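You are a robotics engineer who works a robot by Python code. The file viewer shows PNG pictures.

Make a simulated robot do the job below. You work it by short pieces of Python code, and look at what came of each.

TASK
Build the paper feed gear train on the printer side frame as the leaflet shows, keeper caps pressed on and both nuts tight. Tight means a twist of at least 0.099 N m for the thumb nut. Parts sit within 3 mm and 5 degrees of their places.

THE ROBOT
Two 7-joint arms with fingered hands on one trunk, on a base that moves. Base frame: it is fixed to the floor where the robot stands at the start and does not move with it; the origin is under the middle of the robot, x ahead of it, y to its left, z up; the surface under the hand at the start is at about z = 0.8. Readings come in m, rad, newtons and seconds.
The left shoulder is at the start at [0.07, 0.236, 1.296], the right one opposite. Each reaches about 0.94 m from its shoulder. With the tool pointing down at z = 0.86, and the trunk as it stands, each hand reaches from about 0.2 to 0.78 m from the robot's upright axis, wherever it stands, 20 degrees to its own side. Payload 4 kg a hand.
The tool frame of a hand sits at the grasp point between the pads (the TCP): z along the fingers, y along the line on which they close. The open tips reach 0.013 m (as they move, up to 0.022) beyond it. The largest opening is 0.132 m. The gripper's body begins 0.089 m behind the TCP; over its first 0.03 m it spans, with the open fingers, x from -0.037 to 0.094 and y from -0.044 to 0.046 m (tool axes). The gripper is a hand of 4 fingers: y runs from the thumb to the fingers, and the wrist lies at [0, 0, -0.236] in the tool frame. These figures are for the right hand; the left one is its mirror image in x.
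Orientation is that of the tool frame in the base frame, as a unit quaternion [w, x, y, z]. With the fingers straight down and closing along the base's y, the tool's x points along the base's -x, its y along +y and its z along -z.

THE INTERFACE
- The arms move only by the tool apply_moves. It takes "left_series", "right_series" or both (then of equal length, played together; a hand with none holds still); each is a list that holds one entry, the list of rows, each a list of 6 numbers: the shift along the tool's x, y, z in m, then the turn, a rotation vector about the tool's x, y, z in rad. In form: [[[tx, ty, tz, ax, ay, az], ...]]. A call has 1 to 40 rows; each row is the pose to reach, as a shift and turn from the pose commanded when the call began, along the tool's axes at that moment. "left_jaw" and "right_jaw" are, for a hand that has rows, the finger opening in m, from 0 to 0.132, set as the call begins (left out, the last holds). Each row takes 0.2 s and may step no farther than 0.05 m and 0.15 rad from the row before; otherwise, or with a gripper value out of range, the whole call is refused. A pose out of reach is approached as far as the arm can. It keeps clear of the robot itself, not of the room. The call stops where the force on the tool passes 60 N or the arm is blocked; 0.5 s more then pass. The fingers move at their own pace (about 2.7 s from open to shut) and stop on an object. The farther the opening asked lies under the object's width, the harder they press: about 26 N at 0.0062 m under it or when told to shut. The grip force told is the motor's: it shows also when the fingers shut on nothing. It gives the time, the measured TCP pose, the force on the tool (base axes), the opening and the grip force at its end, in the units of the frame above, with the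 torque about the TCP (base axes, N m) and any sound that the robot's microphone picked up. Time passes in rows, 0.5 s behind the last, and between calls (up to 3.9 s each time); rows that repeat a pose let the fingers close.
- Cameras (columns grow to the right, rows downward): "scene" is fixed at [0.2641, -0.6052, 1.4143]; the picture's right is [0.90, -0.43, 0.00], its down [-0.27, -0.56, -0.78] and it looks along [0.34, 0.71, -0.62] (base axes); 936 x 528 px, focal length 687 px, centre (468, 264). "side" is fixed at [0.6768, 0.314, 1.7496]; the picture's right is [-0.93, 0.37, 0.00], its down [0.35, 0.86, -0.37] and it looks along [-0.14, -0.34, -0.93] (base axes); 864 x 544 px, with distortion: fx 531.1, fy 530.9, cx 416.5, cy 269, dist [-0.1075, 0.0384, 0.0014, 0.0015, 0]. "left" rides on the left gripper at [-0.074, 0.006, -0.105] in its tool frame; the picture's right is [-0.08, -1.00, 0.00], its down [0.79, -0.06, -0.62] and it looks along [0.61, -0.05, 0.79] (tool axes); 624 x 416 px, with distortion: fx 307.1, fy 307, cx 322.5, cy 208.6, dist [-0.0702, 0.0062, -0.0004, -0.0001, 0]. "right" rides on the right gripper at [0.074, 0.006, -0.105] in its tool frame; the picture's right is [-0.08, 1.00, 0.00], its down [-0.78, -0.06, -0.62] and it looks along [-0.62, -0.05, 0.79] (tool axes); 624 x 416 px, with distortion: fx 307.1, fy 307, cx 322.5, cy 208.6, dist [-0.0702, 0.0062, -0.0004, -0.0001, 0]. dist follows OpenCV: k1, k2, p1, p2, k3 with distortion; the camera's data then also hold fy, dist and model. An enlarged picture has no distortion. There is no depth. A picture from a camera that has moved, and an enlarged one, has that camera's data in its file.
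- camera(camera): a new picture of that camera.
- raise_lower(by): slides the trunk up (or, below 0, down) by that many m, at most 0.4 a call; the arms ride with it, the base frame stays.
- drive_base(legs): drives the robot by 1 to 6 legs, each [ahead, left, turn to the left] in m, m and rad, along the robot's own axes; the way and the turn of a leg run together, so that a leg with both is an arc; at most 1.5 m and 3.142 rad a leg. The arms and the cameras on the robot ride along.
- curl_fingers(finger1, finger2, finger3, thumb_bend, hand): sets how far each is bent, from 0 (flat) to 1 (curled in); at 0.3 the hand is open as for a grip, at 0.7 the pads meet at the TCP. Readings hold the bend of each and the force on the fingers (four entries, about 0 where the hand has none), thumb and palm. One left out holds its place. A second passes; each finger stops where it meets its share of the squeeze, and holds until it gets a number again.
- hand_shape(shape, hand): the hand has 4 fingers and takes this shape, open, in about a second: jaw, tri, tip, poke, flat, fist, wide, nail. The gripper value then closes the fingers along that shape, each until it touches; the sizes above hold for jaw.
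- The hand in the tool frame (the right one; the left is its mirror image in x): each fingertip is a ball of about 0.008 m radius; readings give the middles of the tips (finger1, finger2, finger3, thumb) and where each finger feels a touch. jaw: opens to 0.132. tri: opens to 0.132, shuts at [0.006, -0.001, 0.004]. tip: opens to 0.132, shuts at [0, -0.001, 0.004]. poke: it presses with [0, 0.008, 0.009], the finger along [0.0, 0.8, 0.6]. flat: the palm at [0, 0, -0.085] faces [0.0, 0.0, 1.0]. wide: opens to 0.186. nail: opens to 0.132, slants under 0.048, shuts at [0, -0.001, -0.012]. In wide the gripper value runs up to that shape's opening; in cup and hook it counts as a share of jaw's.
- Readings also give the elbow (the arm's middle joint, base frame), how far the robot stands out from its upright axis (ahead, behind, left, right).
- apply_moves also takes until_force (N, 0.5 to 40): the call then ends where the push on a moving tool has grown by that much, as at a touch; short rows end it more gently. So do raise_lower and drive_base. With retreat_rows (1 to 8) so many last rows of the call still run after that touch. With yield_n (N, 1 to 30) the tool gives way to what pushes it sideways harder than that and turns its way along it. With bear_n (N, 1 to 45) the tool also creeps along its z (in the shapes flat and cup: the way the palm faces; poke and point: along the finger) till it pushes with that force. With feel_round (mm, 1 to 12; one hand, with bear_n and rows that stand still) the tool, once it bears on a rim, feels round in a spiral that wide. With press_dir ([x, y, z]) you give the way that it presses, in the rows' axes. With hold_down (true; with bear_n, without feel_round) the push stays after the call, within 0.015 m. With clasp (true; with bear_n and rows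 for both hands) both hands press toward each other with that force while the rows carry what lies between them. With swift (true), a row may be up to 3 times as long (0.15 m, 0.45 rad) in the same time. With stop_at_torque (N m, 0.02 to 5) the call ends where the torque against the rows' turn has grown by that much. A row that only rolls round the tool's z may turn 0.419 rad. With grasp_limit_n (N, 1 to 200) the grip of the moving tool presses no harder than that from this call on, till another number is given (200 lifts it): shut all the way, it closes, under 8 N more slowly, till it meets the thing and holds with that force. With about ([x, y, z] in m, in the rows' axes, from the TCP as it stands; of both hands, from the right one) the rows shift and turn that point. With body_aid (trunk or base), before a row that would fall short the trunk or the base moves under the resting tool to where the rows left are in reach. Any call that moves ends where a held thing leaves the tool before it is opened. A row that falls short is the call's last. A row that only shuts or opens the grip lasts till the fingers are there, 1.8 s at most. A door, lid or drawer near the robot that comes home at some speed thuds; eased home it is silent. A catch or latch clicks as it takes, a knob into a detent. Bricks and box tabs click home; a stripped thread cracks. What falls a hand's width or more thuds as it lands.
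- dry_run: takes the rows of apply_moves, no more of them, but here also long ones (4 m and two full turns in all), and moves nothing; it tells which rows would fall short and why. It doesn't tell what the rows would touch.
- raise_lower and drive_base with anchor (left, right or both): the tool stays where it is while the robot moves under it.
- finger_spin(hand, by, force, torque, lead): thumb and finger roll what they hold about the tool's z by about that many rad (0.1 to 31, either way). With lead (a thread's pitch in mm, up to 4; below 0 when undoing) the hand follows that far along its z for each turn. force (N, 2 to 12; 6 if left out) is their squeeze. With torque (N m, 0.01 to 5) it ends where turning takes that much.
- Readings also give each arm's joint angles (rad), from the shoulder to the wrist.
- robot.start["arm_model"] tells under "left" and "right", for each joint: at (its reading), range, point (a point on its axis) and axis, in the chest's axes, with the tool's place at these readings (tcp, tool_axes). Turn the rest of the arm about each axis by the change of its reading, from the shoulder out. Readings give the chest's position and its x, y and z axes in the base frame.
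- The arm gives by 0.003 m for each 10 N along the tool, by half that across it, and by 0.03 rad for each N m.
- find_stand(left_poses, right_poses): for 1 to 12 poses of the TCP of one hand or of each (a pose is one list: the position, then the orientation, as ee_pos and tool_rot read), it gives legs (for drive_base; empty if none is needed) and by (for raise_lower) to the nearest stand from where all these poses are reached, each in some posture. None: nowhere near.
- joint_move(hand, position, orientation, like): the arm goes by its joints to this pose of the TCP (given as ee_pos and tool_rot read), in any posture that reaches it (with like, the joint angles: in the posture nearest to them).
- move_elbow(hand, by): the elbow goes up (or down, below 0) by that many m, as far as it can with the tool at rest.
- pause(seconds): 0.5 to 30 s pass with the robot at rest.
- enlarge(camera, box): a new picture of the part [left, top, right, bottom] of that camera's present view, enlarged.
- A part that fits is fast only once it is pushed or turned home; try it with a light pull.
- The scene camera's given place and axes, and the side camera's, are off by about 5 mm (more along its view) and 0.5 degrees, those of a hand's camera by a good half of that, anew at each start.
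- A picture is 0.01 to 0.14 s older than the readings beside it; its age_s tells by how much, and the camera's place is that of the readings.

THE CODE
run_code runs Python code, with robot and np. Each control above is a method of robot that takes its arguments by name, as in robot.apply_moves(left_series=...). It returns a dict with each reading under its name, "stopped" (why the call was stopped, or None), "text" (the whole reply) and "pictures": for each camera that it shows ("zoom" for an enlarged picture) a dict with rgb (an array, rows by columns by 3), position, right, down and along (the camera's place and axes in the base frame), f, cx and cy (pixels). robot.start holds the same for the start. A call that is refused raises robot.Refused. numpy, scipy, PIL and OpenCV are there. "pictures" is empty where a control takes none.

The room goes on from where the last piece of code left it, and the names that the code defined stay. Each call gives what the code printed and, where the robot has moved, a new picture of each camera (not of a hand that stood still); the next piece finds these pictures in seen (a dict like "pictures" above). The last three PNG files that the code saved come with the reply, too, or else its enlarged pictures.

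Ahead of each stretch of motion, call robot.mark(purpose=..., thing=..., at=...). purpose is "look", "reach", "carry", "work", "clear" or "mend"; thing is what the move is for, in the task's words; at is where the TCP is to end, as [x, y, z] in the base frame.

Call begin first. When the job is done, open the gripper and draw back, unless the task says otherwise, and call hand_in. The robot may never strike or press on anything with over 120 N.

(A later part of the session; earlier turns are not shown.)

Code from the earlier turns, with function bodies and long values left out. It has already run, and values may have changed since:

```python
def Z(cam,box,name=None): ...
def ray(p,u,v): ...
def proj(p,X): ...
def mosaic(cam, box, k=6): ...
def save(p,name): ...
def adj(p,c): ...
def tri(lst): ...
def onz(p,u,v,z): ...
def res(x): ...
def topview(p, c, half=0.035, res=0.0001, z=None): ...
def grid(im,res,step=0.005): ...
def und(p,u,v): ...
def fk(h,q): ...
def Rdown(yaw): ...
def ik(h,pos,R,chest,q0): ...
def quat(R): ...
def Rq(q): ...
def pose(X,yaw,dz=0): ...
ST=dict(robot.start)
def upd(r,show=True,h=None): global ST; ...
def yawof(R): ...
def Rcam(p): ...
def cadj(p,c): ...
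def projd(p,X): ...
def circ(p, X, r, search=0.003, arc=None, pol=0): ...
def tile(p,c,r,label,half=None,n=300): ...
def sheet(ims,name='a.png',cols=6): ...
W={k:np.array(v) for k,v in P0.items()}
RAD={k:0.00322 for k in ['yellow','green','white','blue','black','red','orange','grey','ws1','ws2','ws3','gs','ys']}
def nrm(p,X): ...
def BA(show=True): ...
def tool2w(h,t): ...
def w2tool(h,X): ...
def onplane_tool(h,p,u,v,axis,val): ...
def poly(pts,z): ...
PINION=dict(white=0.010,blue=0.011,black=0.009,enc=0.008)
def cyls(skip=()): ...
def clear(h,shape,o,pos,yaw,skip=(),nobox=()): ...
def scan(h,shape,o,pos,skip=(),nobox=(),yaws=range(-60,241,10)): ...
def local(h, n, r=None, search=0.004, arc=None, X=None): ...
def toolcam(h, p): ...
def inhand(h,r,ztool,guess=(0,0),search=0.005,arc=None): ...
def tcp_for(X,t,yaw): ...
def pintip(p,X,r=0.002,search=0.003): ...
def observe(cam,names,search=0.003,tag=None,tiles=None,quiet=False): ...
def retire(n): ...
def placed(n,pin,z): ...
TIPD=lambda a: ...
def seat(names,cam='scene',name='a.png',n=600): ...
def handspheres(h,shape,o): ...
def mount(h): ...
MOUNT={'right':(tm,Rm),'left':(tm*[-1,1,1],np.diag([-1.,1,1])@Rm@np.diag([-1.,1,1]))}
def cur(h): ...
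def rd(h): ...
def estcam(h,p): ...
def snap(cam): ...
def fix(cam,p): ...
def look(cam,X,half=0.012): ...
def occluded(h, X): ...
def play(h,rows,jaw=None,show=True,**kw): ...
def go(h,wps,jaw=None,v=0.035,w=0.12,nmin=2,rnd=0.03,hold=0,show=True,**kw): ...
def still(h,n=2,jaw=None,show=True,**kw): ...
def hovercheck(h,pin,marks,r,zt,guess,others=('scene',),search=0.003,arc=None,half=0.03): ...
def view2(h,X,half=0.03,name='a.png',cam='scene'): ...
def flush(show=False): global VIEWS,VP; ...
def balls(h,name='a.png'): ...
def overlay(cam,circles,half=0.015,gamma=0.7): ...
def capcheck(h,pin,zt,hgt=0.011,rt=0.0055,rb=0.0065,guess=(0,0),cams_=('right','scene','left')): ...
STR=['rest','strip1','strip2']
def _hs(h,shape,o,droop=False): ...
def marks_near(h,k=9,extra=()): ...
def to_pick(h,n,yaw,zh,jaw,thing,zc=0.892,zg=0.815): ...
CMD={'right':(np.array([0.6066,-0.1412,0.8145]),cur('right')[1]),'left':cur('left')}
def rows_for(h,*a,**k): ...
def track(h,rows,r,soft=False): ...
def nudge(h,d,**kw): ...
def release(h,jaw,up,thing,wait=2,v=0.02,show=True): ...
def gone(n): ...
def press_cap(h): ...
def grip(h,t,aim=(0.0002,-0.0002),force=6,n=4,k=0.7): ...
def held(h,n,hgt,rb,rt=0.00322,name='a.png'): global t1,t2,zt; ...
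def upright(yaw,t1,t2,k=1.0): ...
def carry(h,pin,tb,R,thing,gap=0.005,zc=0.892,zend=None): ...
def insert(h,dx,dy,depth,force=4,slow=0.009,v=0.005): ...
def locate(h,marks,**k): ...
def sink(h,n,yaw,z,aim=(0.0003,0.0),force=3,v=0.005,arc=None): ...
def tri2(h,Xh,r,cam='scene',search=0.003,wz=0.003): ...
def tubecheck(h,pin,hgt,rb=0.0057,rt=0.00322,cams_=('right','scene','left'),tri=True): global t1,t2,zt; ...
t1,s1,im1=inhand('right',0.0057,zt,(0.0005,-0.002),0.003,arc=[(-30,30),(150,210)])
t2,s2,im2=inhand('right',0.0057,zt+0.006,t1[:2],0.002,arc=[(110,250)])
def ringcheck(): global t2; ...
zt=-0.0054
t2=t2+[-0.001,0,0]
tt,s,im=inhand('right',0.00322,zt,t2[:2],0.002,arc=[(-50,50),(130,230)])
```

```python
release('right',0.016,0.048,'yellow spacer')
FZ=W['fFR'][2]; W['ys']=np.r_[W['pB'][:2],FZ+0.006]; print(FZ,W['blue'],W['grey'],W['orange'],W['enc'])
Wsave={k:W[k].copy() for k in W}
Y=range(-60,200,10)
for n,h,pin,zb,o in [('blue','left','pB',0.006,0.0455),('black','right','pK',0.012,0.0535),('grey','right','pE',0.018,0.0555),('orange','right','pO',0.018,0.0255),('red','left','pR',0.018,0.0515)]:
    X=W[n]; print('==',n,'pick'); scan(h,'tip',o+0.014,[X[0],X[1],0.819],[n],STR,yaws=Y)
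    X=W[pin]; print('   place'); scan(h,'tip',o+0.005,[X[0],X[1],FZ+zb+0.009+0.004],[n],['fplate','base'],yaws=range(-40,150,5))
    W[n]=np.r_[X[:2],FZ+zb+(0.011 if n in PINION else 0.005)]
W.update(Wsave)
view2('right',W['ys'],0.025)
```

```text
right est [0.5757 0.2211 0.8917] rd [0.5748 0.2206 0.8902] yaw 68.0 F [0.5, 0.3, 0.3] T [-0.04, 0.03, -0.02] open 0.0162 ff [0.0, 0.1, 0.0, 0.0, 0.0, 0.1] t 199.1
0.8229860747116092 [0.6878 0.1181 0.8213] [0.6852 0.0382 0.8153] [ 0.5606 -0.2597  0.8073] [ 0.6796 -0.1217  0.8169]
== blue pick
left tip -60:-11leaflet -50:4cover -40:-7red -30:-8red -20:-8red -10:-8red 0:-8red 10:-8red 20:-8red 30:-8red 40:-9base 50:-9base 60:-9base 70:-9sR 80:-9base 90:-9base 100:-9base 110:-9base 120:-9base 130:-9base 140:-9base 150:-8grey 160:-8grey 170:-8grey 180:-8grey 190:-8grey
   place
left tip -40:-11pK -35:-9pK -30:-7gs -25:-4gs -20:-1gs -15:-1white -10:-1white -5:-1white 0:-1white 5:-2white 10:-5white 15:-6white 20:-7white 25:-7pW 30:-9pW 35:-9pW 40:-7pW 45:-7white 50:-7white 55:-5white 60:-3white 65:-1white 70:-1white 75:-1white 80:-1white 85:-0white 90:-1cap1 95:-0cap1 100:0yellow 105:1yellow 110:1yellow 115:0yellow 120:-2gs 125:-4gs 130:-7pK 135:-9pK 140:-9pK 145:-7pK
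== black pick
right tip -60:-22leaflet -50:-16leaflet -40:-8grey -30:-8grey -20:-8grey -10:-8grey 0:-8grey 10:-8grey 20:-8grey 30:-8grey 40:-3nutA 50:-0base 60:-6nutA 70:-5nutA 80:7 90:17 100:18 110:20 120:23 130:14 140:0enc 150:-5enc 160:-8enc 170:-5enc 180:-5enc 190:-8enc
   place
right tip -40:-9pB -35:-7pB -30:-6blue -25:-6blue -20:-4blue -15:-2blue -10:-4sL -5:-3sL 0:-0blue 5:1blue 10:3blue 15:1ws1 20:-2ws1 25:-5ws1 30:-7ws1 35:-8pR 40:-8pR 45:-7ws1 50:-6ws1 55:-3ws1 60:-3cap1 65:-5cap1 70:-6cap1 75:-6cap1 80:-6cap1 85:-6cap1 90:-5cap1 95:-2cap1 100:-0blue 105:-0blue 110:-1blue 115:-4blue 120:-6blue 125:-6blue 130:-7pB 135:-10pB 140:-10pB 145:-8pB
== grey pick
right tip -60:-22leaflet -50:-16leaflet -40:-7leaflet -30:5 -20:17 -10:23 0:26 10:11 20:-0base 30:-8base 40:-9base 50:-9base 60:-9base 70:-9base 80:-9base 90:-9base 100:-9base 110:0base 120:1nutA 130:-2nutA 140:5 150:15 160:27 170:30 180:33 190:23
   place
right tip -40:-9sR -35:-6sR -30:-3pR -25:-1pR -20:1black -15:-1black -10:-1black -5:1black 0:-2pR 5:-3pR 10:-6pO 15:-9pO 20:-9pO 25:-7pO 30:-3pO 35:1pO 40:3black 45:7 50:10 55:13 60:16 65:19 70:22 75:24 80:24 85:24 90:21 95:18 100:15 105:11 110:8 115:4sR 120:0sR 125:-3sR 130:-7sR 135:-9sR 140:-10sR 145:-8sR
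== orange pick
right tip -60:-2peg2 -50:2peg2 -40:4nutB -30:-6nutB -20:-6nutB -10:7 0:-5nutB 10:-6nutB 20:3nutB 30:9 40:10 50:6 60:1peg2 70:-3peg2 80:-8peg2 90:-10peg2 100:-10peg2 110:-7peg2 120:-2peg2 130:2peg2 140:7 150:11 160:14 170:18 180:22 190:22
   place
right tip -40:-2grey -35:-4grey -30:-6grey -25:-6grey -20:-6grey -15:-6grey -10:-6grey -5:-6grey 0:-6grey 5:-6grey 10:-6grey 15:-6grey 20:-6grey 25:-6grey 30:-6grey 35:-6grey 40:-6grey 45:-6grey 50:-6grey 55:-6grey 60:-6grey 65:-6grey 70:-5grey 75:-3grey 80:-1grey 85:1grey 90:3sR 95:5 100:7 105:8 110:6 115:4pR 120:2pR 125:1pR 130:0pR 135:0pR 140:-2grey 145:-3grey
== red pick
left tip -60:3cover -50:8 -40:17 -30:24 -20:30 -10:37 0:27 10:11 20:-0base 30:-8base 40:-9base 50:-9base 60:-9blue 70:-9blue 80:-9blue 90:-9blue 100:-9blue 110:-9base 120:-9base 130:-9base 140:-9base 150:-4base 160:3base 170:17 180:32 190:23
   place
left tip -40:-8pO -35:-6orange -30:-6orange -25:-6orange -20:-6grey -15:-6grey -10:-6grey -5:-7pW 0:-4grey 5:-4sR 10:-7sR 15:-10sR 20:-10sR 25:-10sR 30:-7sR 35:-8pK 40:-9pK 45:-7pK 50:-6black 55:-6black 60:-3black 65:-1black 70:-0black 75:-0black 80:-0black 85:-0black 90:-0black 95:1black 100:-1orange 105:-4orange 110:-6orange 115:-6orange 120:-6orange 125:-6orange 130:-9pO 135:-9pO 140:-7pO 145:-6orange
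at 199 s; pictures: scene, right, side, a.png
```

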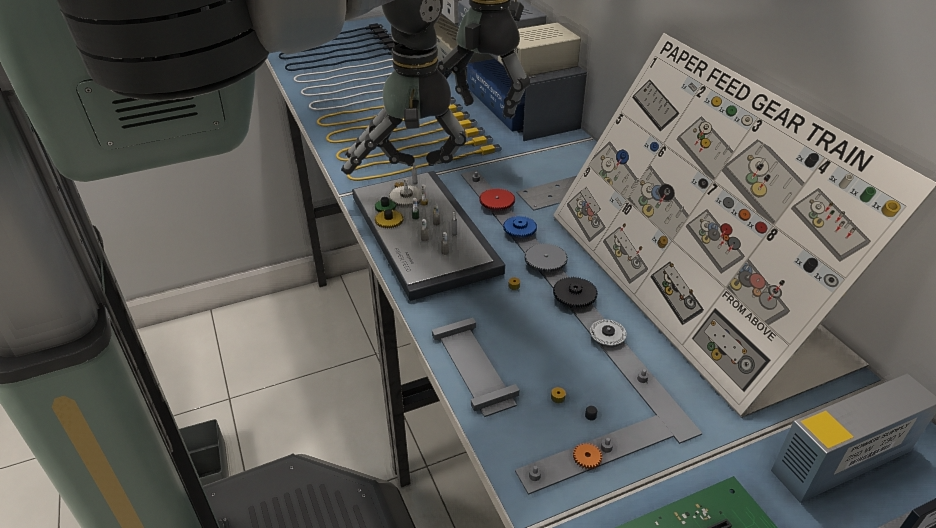

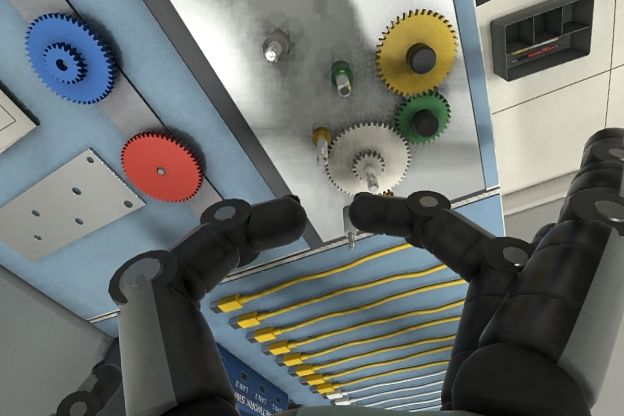

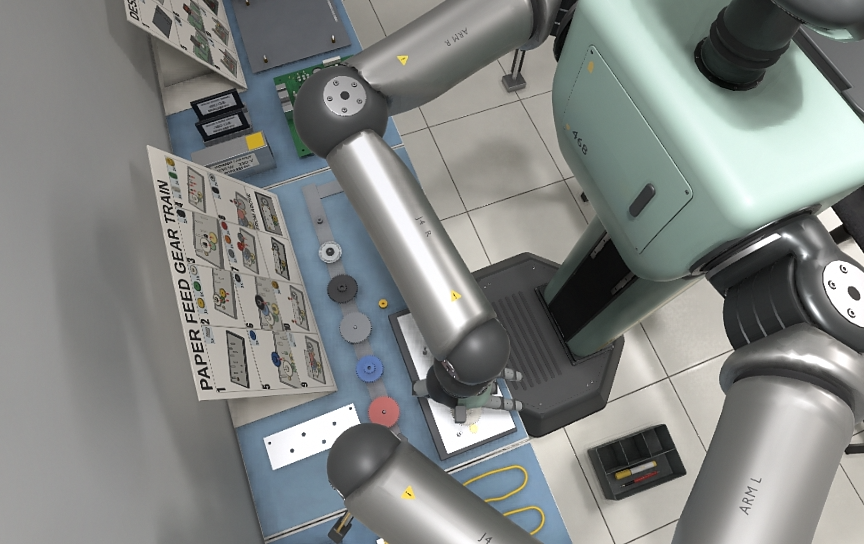

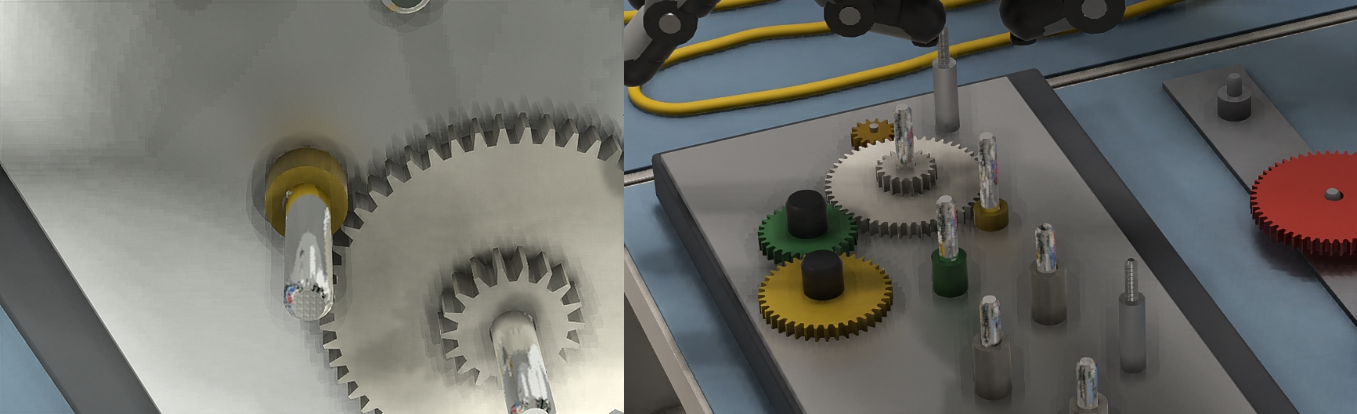

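```python
DROOP=False
Wsave={k:W[k].copy() for k in W}
for n,h,pin,zb,o in [('blue','left','pB',0.006,0.0455),('black','right','pK',0.012,0.0535),('red','left','pR',0.018,0.0515),('orange','right','pO',0.018,0.0255),('grey','right','pE',0.018,0.0555)]:
    X=W[n]; print('==',n,'pick'); scan(h,'tip',o+0.012,[X[0],X[1],0.819],[n],STR,yaws=range(-60,140,5))
    X=W[pin]; print('   place'); scan(h,'tip',o+0.005,[X[0],X[1],FZ+zb+0.009+0.008],[n],['fplate','base'],yaws=range(-40,150,5))
    W[n]=np.r_[X[:2],FZ+zb+(0.011 if n in PINION else 0.005)]
W.update(Wsave); DROOP=True
```

```text
== blue pick
left tip -60:2leaflet -55:18 -50:18 -45:18 -40:15 -35:10 -30:7 -25:5 -20:4 -15:3grey -10:1grey -5:1grey 0:1grey 5:1grey 10:2grey 15:4base 20:-0base 25:-0base 30:-3fplate 35:-3fplate 40:-3fplate 45:-3fplate 50:-3fplate 55:-3fplate 60:-3fplate 65:-5sR 70:-9sR 75:-4sR 80:-3fplate 85:-3fplate 90:-3fplate 95:-9sR 100:-6sR 105:-3fplate 110:-3fplate 115:-3fplate 120:-3fplate 125:-3fplate 130:-3fplate 135:-3fplate
   place
left tip -40:-11pK -35:-9pK -30:-6pK -25:-2pK -20:1gs -15:3gs -10:3white -5:3white 0:2white 5:-0white 10:-2white 15:-2white 20:-4pW 25:-7pW 30:-9pW 35:-9pW 40:-7pW 45:-4pW 50:-3white 55:-2white 60:-0white 65:2white 70:3white 75:3white 80:3white 85:4white 90:4 95:5 100:7 105:7 110:5 115:2gs 120:-0gs 125:-3pK 130:-7pK 135:-9pK 140:-9pK 145:-7pK
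== black pick
right tip -60:-22leaflet -55:-19leaflet -50:-16leaflet -45:-11leaflet -40:-7leaflet -35:-1leaflet -30:5 -25:5 -20:3grey -15:2grey -10:1grey -5:-0grey 0:-0grey 5:0grey 10:1grey 15:3grey 20:-0base 25:-0base 30:2base 35:7 40:4 45:-0base 50:-0base 55:2base 60:7 65:13 70:19 75:19 80:18 85:18 90:18 95:18 100:19 105:19 110:20 115:22 120:23 125:24 130:20 135:17
   place
right tip -40:-9pB -35:-7pB -30:-4pB -25:-2blue -20:-1blue -15:0blue -10:-2sL -5:-0sL 0:2pW 5:5 10:5 15:2ws1 20:-0pR 25:-3pR 30:-6pR 35:-8pR 40:-8pR 45:-6pR 50:-4pR 55:-1pR 60:-0cap1 65:-2cap1 70:-2cap1 75:-2cap1 80:-2cap1 85:-2cap1 90:-1cap1 95:0cap1 100:3cap1 105:4blue 110:1blue 115:-1blue 120:-2blue 125:-4pB 130:-7pB 135:-10pB 140:-10pB 145:-8pB
== red pick
left tip -60:8 -55:10 -50:12 -45:15 -40:18 -35:21 -30:24 -25:27 -20:30 -15:34 -10:37 -5:36 0:27 5:19 10:11 15:4base 20:-0base 25:-0base 30:-3fplate 35:-3fplate 40:-3fplate 45:-3fplate 50:-3fplate 55:-9blue 60:-9blue 65:-9blue 70:-9blue 75:-9blue 80:-9blue 85:-9blue 90:-9blue 95:-9blue 100:-9blue 105:-4blue 110:-3fplate 115:-3fplate 120:-3fplate 125:-3fplate 130:-3fplate 135:-3fplate
   place
left tip -40:-8pO -35:-4pO -30:-1pO -25:2pO -20:3sL -15:4black -10:4black -5:3sR 0:0sR 5:-3sR 10:-5sR 15:-9sR 20:-10sR 25:-8sR 30:-6pK 35:-8pK 40:-9pK 45:-7pK 50:-4pK 55:-2black 60:-1black 65:1black 70:4black 75:4black 80:4black 85:4black 90:4black 95:5 100:6 105:7 110:4 115:1pO 120:-2pO 125:-5pO 130:-8pO 135:-8pO 140:-6pO 145:-3pO
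== orange pick
right tip -60:-2peg2 -55:-0peg2 -50:2peg2 -45:4 -40:6 -35:9 -30:11 -25:13 -20:15 -15:16 -10:16 -5:11 0:9 5:9 10:10 15:12 20:11 25:9 30:9 35:10 40:10 45:8 50:5 55:3peg2 60:1peg2 65:-2peg2 70:-4peg2 75:-6peg2 80:-9peg2 85:-10peg2 90:-10peg2 95:-10peg2 100:-10peg2 105:-10peg2 110:-7peg2 115:-5peg2 120:-3peg2 125:-0peg2 130:2peg2 135:4
   place
right tip -40:-2red -35:-2red -30:-2red -25:-2red -20:-2red -15:-2red -10:-2red -5:-2red 0:-2red 5:-1red 10:0red 15:2red 20:3pE 25:4pE 30:5 35:6 40:8 45:10 50:9 55:8 60:6 65:4red 70:2red 75:0red 80:-1red 85:-2red 90:-2red 95:-2red 100:-2red 105:-2red 110:-2red 115:-2red 120:-2red 125:-2red 130:-2red 135:-2red 140:-2red 145:-2red
== grey pick
right tip -60:-22leaflet -55:-19leaflet -50:-16leaflet -45:-11leaflet -40:-7leaflet -35:-1leaflet -30:5 -25:11 -20:17 -15:25 -10:31 -5:33 0:27 5:19 10:11 15:4base 20:-0base 25:-0base 30:-3fplate 35:-3fplate 40:-3fplate 45:-3fplate 50:-3fplate 55:-3fplate 60:-3fplate 65:-3fplate 70:-3fplate 75:-3fplate 80:-3fplate 85:-3fplate 90:-3fplate 95:-3fplate 100:-0base 105:4 110:9 115:10 120:11 125:12 130:15 135:17
   place
right tip -40:-8sR -35:-6sR -30:-2sR -25:1red -20:-0red -15:-0red -10:-0orange -5:-2orange 0:-2orange 5:-2orange 10:-5pO 15:-7pO 20:-8pO 25:-6pO 30:-2pO 35:-2orange 40:-2orange 45:-1orange 50:1orange 55:4 60:7 65:10 70:13 75:16 80:19 85:22 90:22 95:18 100:15 105:11 110:8 115:4 120:1sR 125:-2sR 130:-5sR 135:-8sR 140:-9sR 145:-7sR
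at 199 s; pictures: none, as the robot has not moved
```

```python
X=W['blue']; robot.mark(purpose='reach',thing='blue gear',at=[float(X[0]),float(X[1]),0.819])
go('right',[([0.62,0.12,0.892],10),([X[0],X[1],0.875],-38)],v=0.045,w=0.14)
upd(robot.hand_shape(shape='tip',hand='right'),False)
r=go('right',[([X[0],X[1],0.842],-38)],jaw=0.060,v=0.006); print(r['right_fingertips'])
locate('right',marks_near('right')); print(w2tool('right',W['blue']))
view2('right',W['blue'],0.06,cam='side')
```

```text
right est [0.6878 0.1181 0.875 ] rd [0.6868 0.1178 0.8743] yaw -38.2 F [0.1, 0.4, -0.5] T [-0.02, -0.01, 0.02] open 0.0162 ff [0.0, 0.1, 0.0, 0.0, 0.0, 0.1] t 203.2
right est [0.6878 0.1181 0.842 ] rd [0.6868 0.1178 0.8415] yaw -38.2 F [-0.3, 0.1, 0.6] T [-0.02, 0.02, 0.02] open 0.0621 ff [0.1, 0.0, 0.1, 0.0, 0.0, 0.0] t 206.0
[[0.023, 0.1017, -0.0111], [-0.0001, 0.0348, 0.0044], [-0.0226, 0.0982, -0.0083], [-0.0005, -0.044, 0.0044]]
 locate ['blue', 'red', 'nutA'] pos [0.6872 0.1173 0.842 ] seen-aim mm [-0.6 -0.8 -0. ] rot [-3.4  1.3 -1.9] gain 0.54
[0.0001 0.001  0.0207]
at 206 s; pictures: scene, right, side, a.png
```

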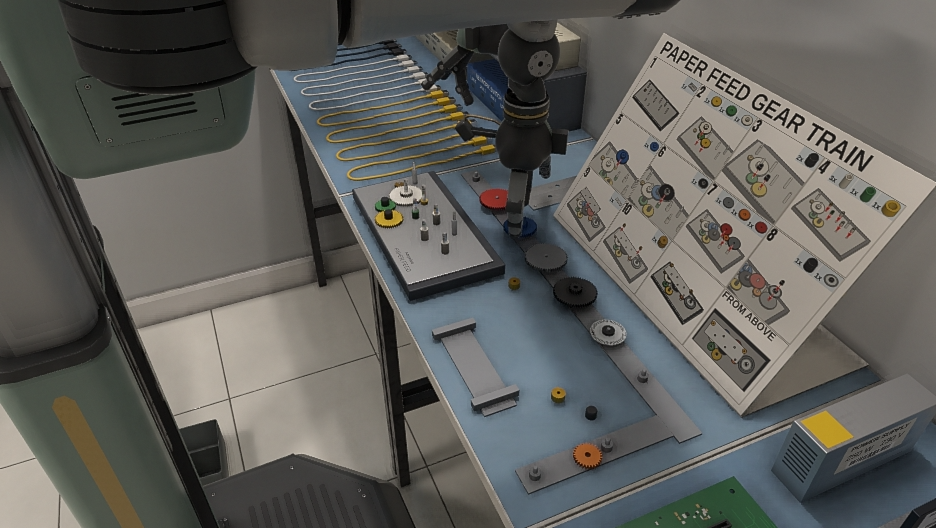

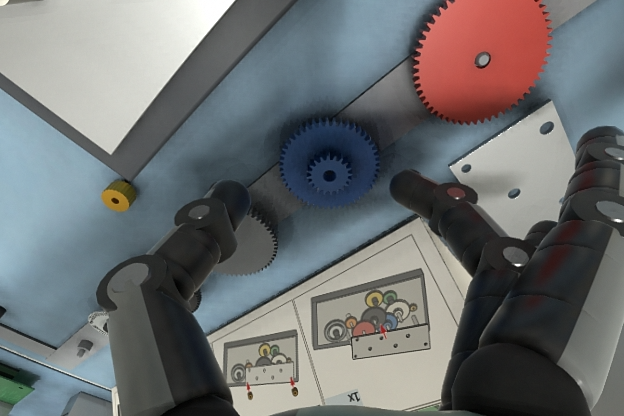

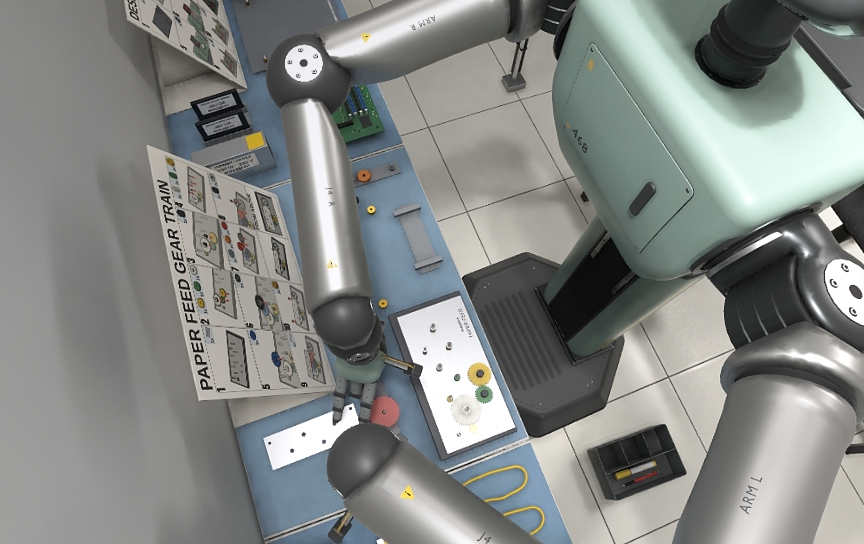

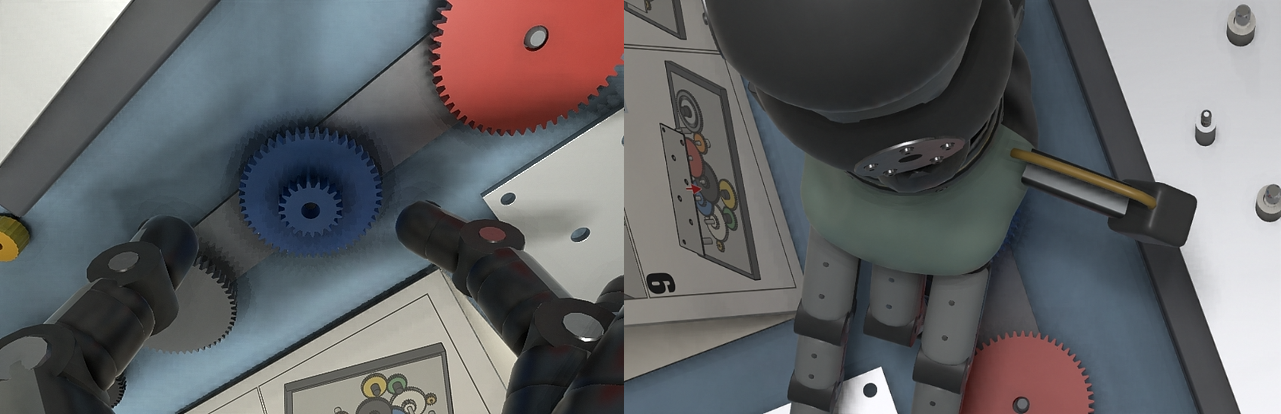

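```python
def sink(h,n,yaw,z,aim=(0.0003,0.0),force=3,v=0.005,arc=None,**kw):
    tg=tcp_for(W[n],[aim[0],aim[1],0],yaw); p0,_=cur(h)
    r=go(h,[([tg[0],tg[1],p0[2]-0.45*(p0[2]-z)],yaw),([tg[0],tg[1],z],yaw)],v=v,rnd=0.004,until_force=force,**kw)
    d=locate(h,marks_near(h)); t=w2tool(h,W[n])
    t_,s,_=inhand(h,RAD[n],t[2],t[:2],0.002,arc)
    print(n,'in tool',t,'direct',t_,round(s,1),'tips',ST[h+'_fingertips']); return t if d is not None else t_
t=sink('right','blue',-38,0.8195,aim=(0.0,-0.0005),grasp_limit_n=7)
def pinch(h):
    r=robot.curl_fingers(finger1=0.0,finger2=0.7,finger3=0.0,thumb_bend=0.7,hand=h); upd(r,False)
    print('pinch: open',r[h+'_opening'],'grip',r[h+'_gripper_force'],'ff',r[h+'_finger forces'],'F',r[h+'_contact_force'],'bend',r[h+'_bend'],'tips',r[h+'_fingertips'],'shape',r[h+'_shape'],'t',r['clock']); return r
r=pinch('right')
view2('right',W['blue'],0.035)
```

```text
right est [0.6881 0.1185 0.8195] rd [0.6876 0.119  0.8185] yaw -38.2 F [0.4, 0.3, 0.4] T [0.02, 0.03, -0.01] open 0.0609 ff [0.0, 0.0, 0.1, 0.0, 0.0, 0.0] t 207.7
 locate ['blue', 'red', 'nutA'] pos [0.6876 0.1181 0.8196] seen-aim mm [-0.5 -0.4  0.1] rot [-2.6  1.3 -1.7] gain 0.37
blue in tool [-0.0001  0.0001 -0.0017] direct [-0.0001  0.0001 -0.0017] 8.1 tips [[0.0233, 0.1015, -0.0123], [-0.0002, 0.0382, 0.0042], [-0.0238, 0.1015, -0.0117], [-0.0002, -0.0403, 0.0041]]
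pinch: open 0.1215 grip 1.7 ff [0.1, 0.7, 0.1, 0.0, 2.5, 0.0] F [-0.9, -1.9, -0.4] bend [0.0, 0.54, 0.0, 0.61] tips [[0.0233, 0.1025, -0.0127], [-0.0001, 0.033, 0.0085], [-0.024, 0.1045, -0.0127], [-0.0005, -0.0305, 0.0059]] shape fingers t 208.9
at 209 s; pictures: scene, right, side, a.png
```

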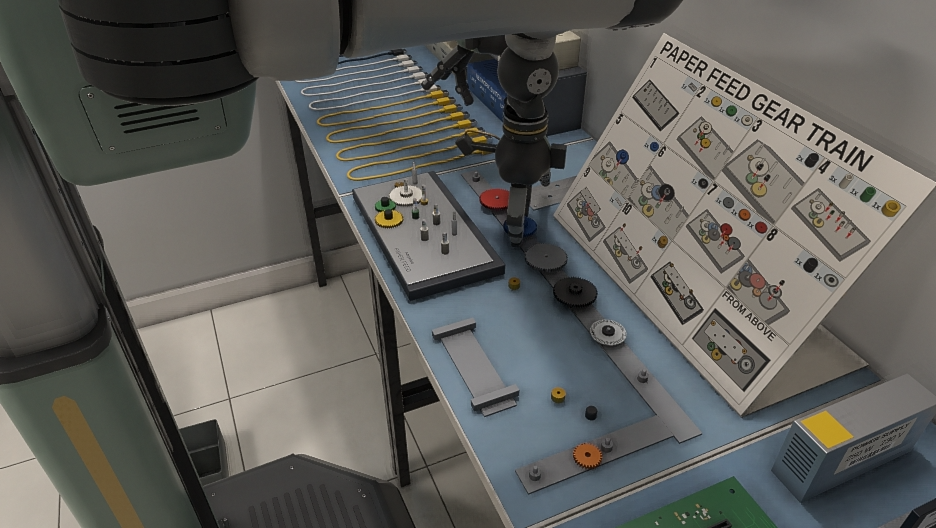

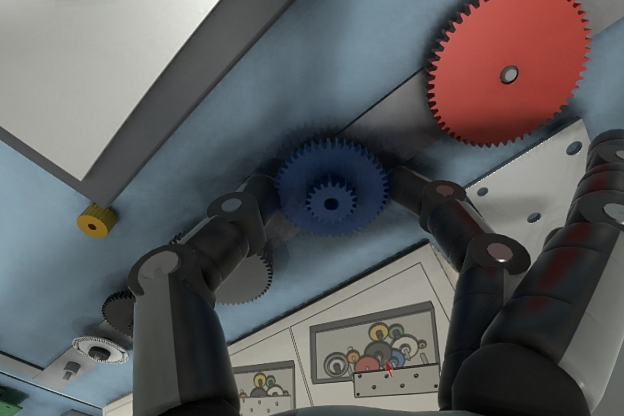

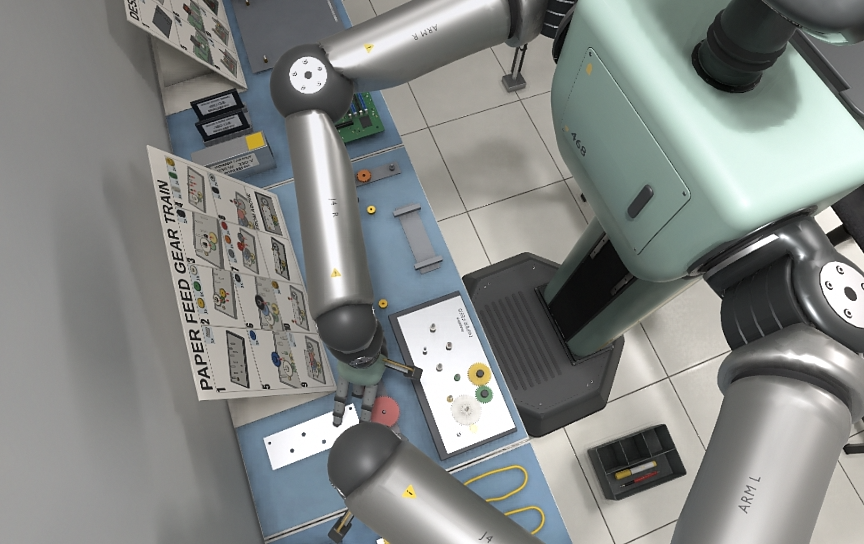

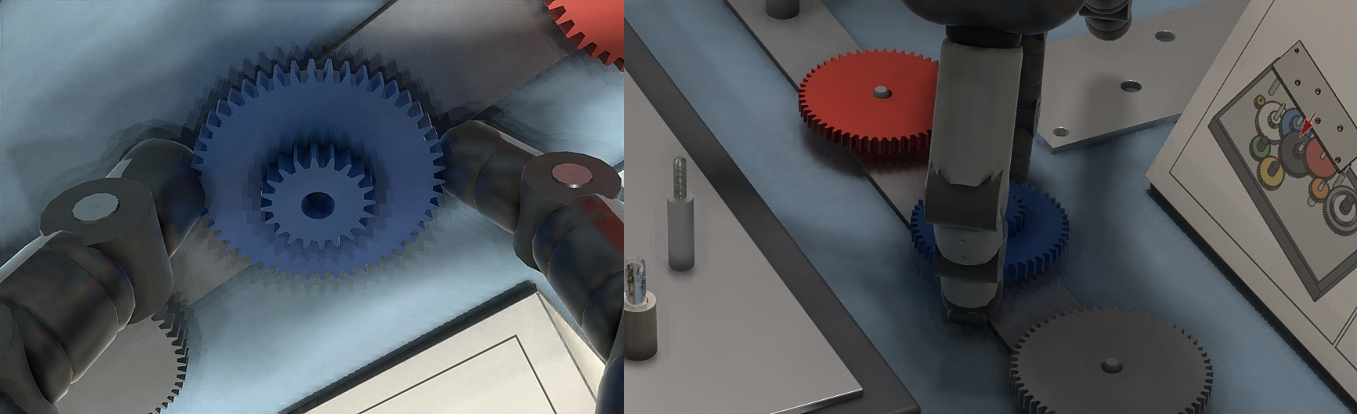

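```python
r=robot.pause(seconds=0.5); upd(r,False); print(r['right_finger forces'],r['right_fingertips'],r['right_contact_force'],r['right_bend'],r['right_gripper_force'])
```

```text
[0.1, 2.5, 0.0, 0.0, 4.3, 0.0] [[0.0233, 0.1025, -0.0127], [0.0001, 0.0321, 0.008], [-0.024, 0.1045, -0.0127], [-0.0005, -0.0305, 0.0059]] [-1.0, -1.7, 0.6] [0.0, 0.55, 0.0, 0.62] 3.5
at 209 s; pictures: scene, side
```

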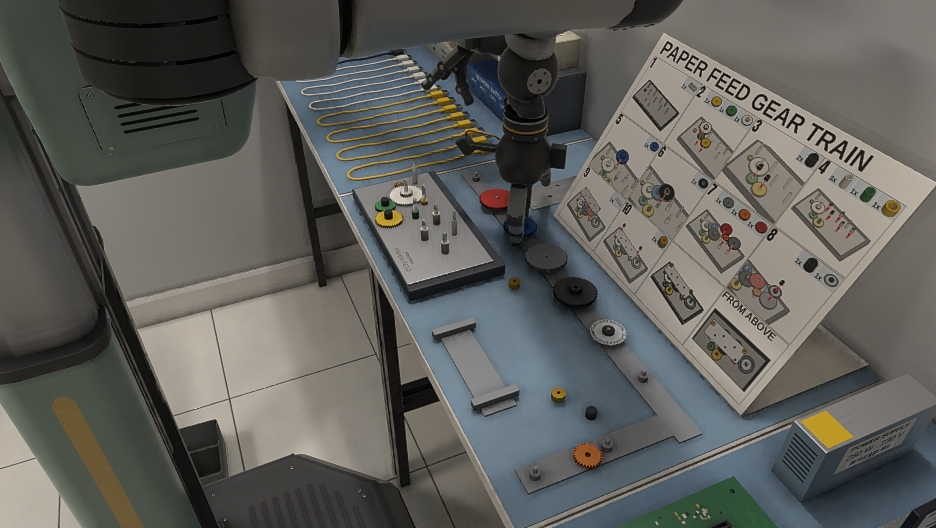

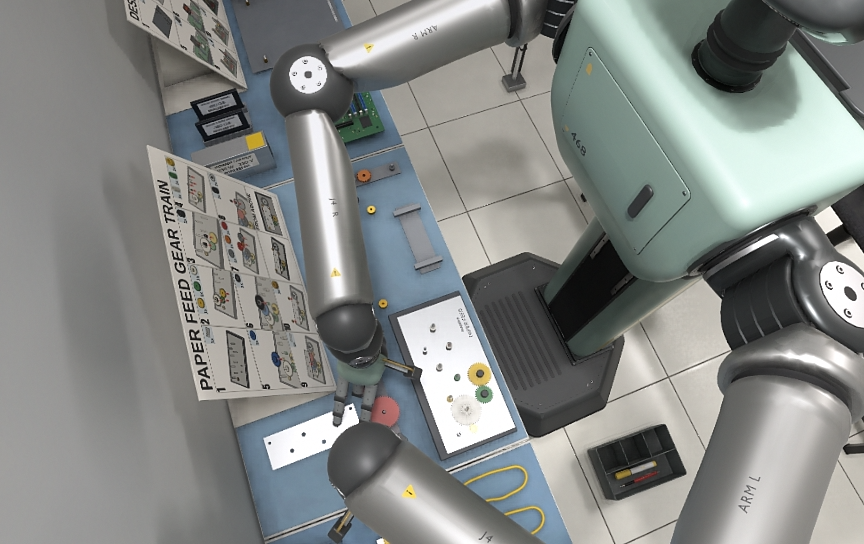

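```python
def occluded(h,X):
    shape=ST[h+'_shape']; ft=ST[h+'_fingertips']; o_=ft[1][1]-ft[3][1]-0.018
    S=_hs(h,shape if shape in('tip','nail') else 'tip',o_,ST[h+'_bend'][0]>0.15)[:-1]
    o=MOUNT[h][0]; d=w2tool(h,X)-o; L=np.linalg.norm(d); d/=L
    s=np.clip((S[:,:3]-o)@d,0,L); return bool((np.linalg.norm(S[:,:3]-o-s[:,None]*d,axis=1)<S[:,3]).any())
snap('right'); a0=Z('right',[250,120,410,227]); zt=t[2]; t1,s,_=inhand('right',0.00322,zt,t[:2],0.002); print(t1,s)
gone('blue')
robot.mark(purpose='carry',thing='blue gear',at=[0.578,0.222,0.848])
r=nudge('right',[[0,0,0.018]],v=0.006); print(r['right_fingertips'])
t1,s,_=inhand('right',0.00322,zt,t[:2],0.003); print(t1,s)
a=Z('right',[250,120,410,227]); snap('scene'); b=look('scene',tool2w('right',t1),0.03)
save(np.hstack([a0['rgb'],a['rgb'],b['rgb'][57:57+a['rgb'].shape[0],150:-150]]),'a.png')
```

```text
[ 0.0005  0.0013 -0.0017] 8.373345375061035
right est [0.6879 0.1183 0.8375] rd [0.6889 0.1185 0.8371] yaw -38.2 F [-0.1, 0.0, -0.8] T [0.0, 0.05, 0.05] open 0.1201 ff [0.1, 2.6, 0.1, 0.1, 2.6, 0.0] t 210.8
[[0.0233, 0.1025, -0.0127], [0.0002, 0.034, 0.0082], [-0.024, 0.1045, -0.0127], [0.0004, -0.0277, 0.0064]]
[ 0.0008  0.0031 -0.0017] 7.601476669311523
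at 211 s; pictures: scene, right, side, a.png
```

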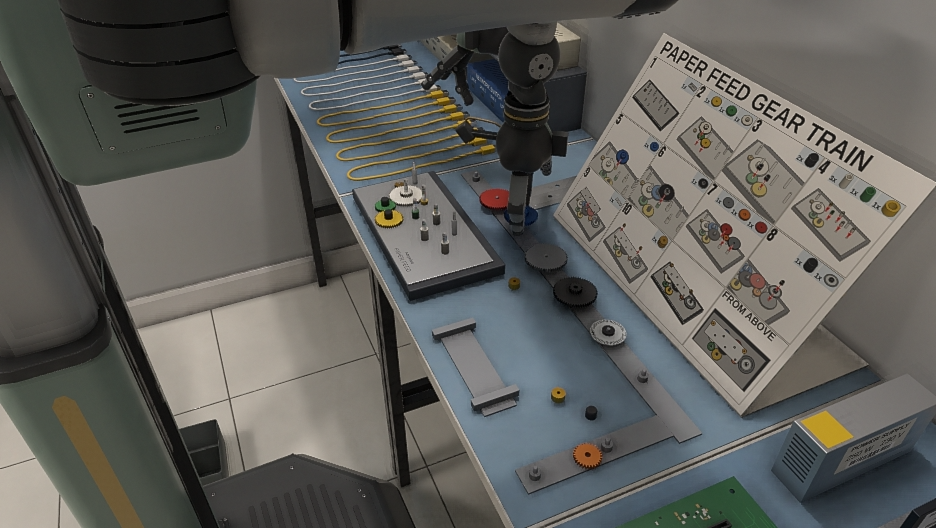

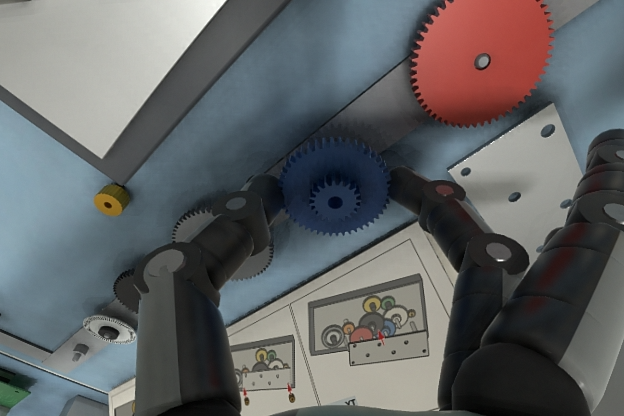

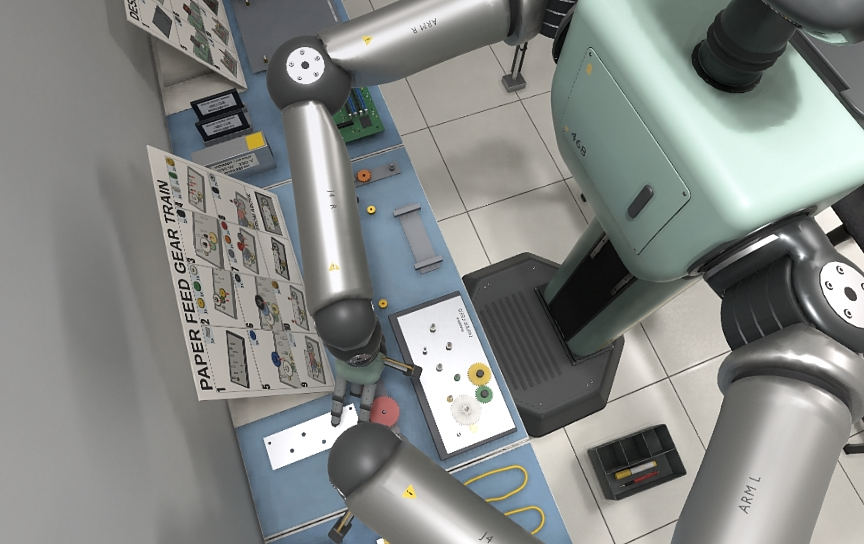

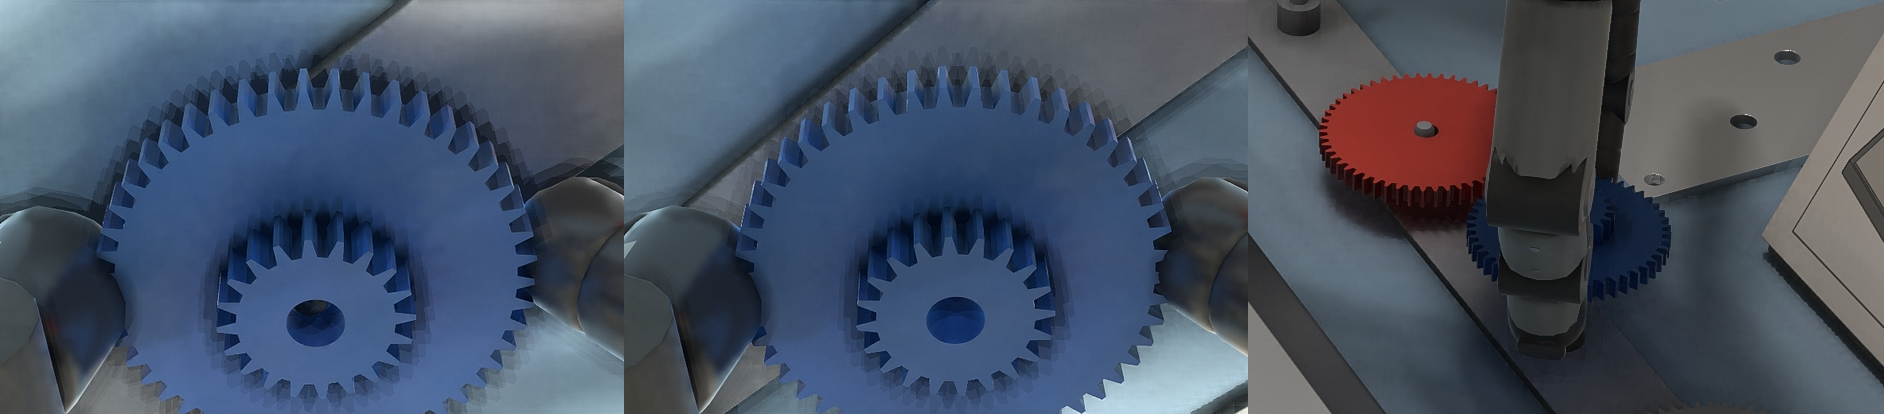

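```python
def gearcheck(h,pin,hgt,R):
    global t1,t2,zt
    locate(h,[n for n in marks_near(h,11) if n!=pin])
    t1,s1,im=inhand(h,0.00322,zt,t1[:2],0.003); o='left' if h=='right' else 'right'
    for cam in ('scene',o):
        X,s=tri2(h,tool2w(h,t1),0.00322,cam,0.004); z=w2tool(h,X)[2]; print(cam,'triangulated z',round(z,4),'was',round(zt,4),'score',round(s,1),'-> top-pin',np.round((X-W[pin])*1000,2))
    t2=t1+[0,0,hgt]; b=tool2w(h,t2)-W[pin]
    print('top',t1,round(s1,1),'bottom-pin',np.round(b*1000,2),'by aim',np.round((CMD[h][0]+CMD[h][1]@t2-W[pin])*1000,2))
    cs=[(tool2w(h,t1),0.00322),(W[pin],0.002),(tool2w(h,t2-[0,0,0.005]),R)]
    ims=[]
    for c in(h,'scene',o):
        try: ims.append(overlay(c,cs,half=R*1.25))
        except Exception as ex: print(c,'no view')
    save(np.hstack(ims),'a.png'); return b
t2=t1+[0,0,0.011]
carry('right','pB',t2,-10,'blue gear',zend=0.85,zc=0.895)
e=gearcheck('right','pB',0.011,0.025)
```

```text
right est [0.5785 0.2185 0.8705] rd [0.5796 0.2179 0.8699] yaw -9.9 F [0.0, 0.2, -0.2] T [-0.02, -0.02, 0.0] open 0.1201 ff [0.0, 2.6, 0.0, 0.0, 2.6, 0.0] t 213.7
 locate ['pW', 'sL', 'mot', 'pO', 'sR', 'pE', 'red', 'nutA'] pos [0.5801 0.2177 0.8706] seen-aim mm [ 1.6 -0.8  0.1] rot [-1.  -0.4  0.7] gain 0.41
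scene triangulated z -0.0013 was -0.0017 score 3.4 -> top-pin [ 0.98 -0.81 15.65]
left triangulated z -0.0013 was -0.0017 score 7.8 -> top-pin [ 1.88 -0.79 15.65]
top [ 0.0008  0.0031 -0.0017] 8.6 bottom-pin [ 1.6  -0.77  5.05] by aim [ 0.67 -0.3   5.02]
at 214 s; pictures: scene, right, side, a.png
```

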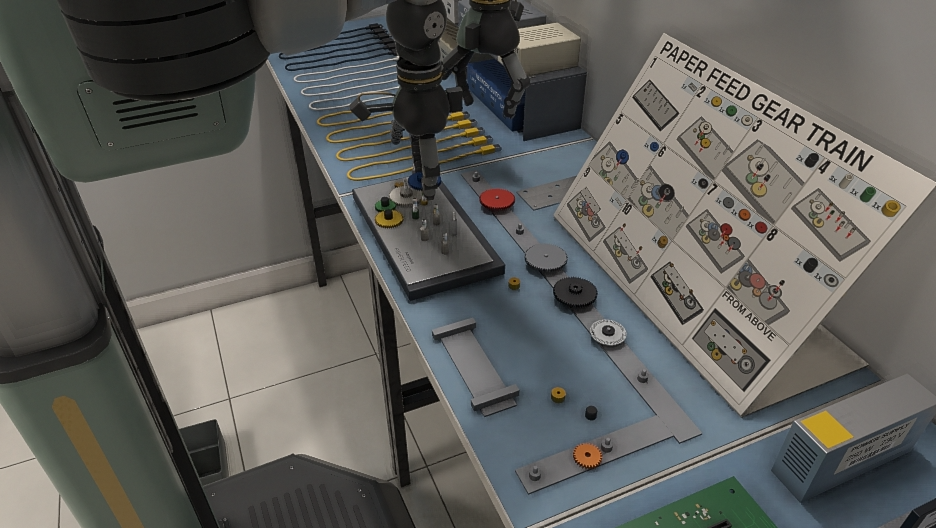

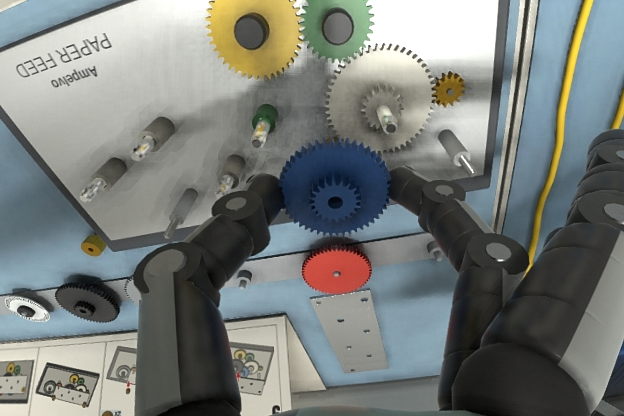

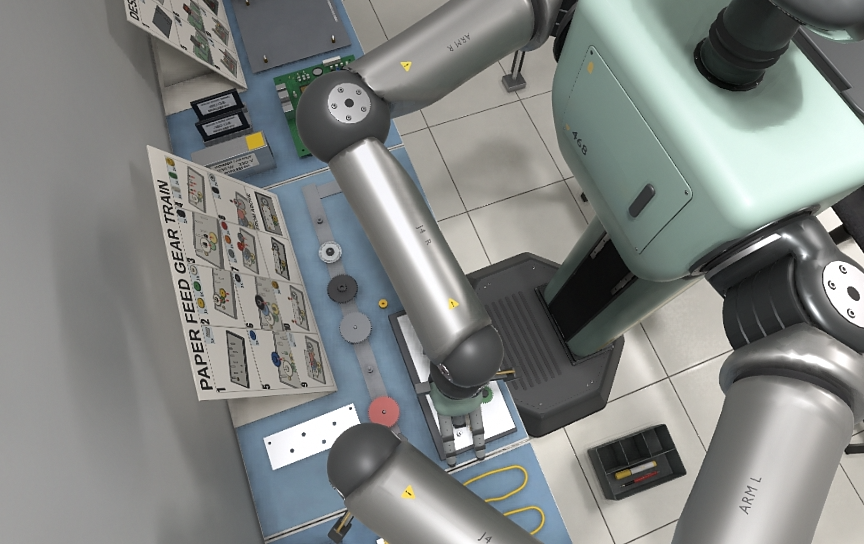

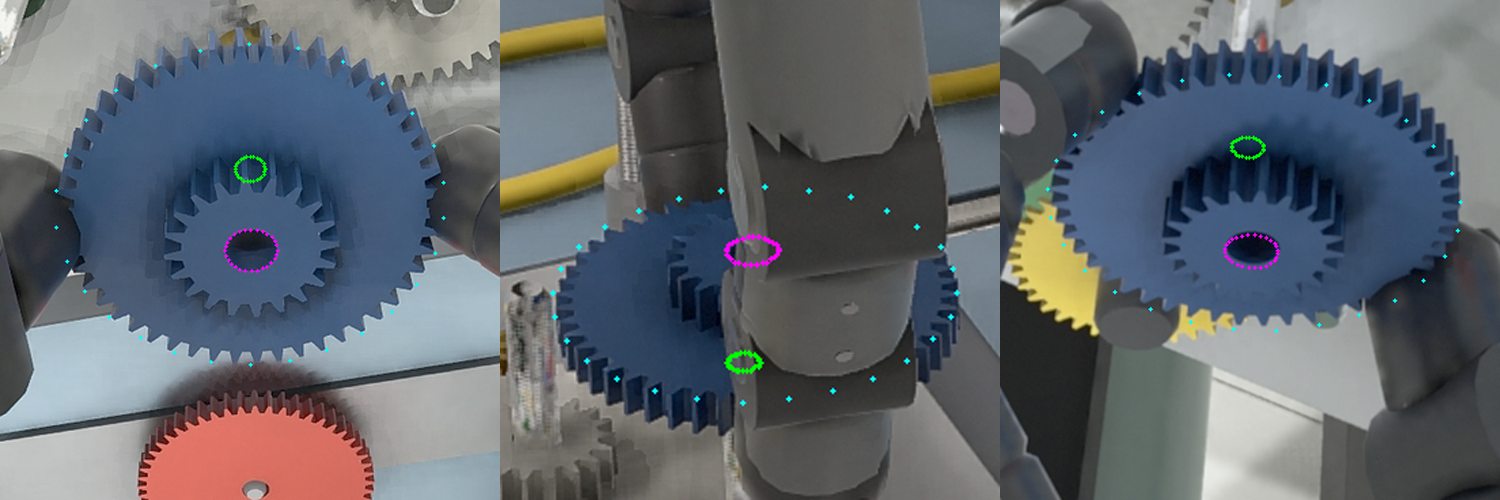

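```python
r=insert('right',-0.0013,0.0005,0.021,force=3)
view2('right',tool2w('right',t1),0.035,cam='left')
```

```text
right est [0.5779 0.2187 0.8496] rd [0.5781 0.2195 0.8501] yaw -9.9 F [0.4, 0.2, 0.9] T [0.02, -0.02, 0.0] open 0.12 ff [0.0, 2.4, 0.0, 0.0, 2.8, 0.0] t 215.6
at 216 s; pictures: scene, right, side, a.png
```

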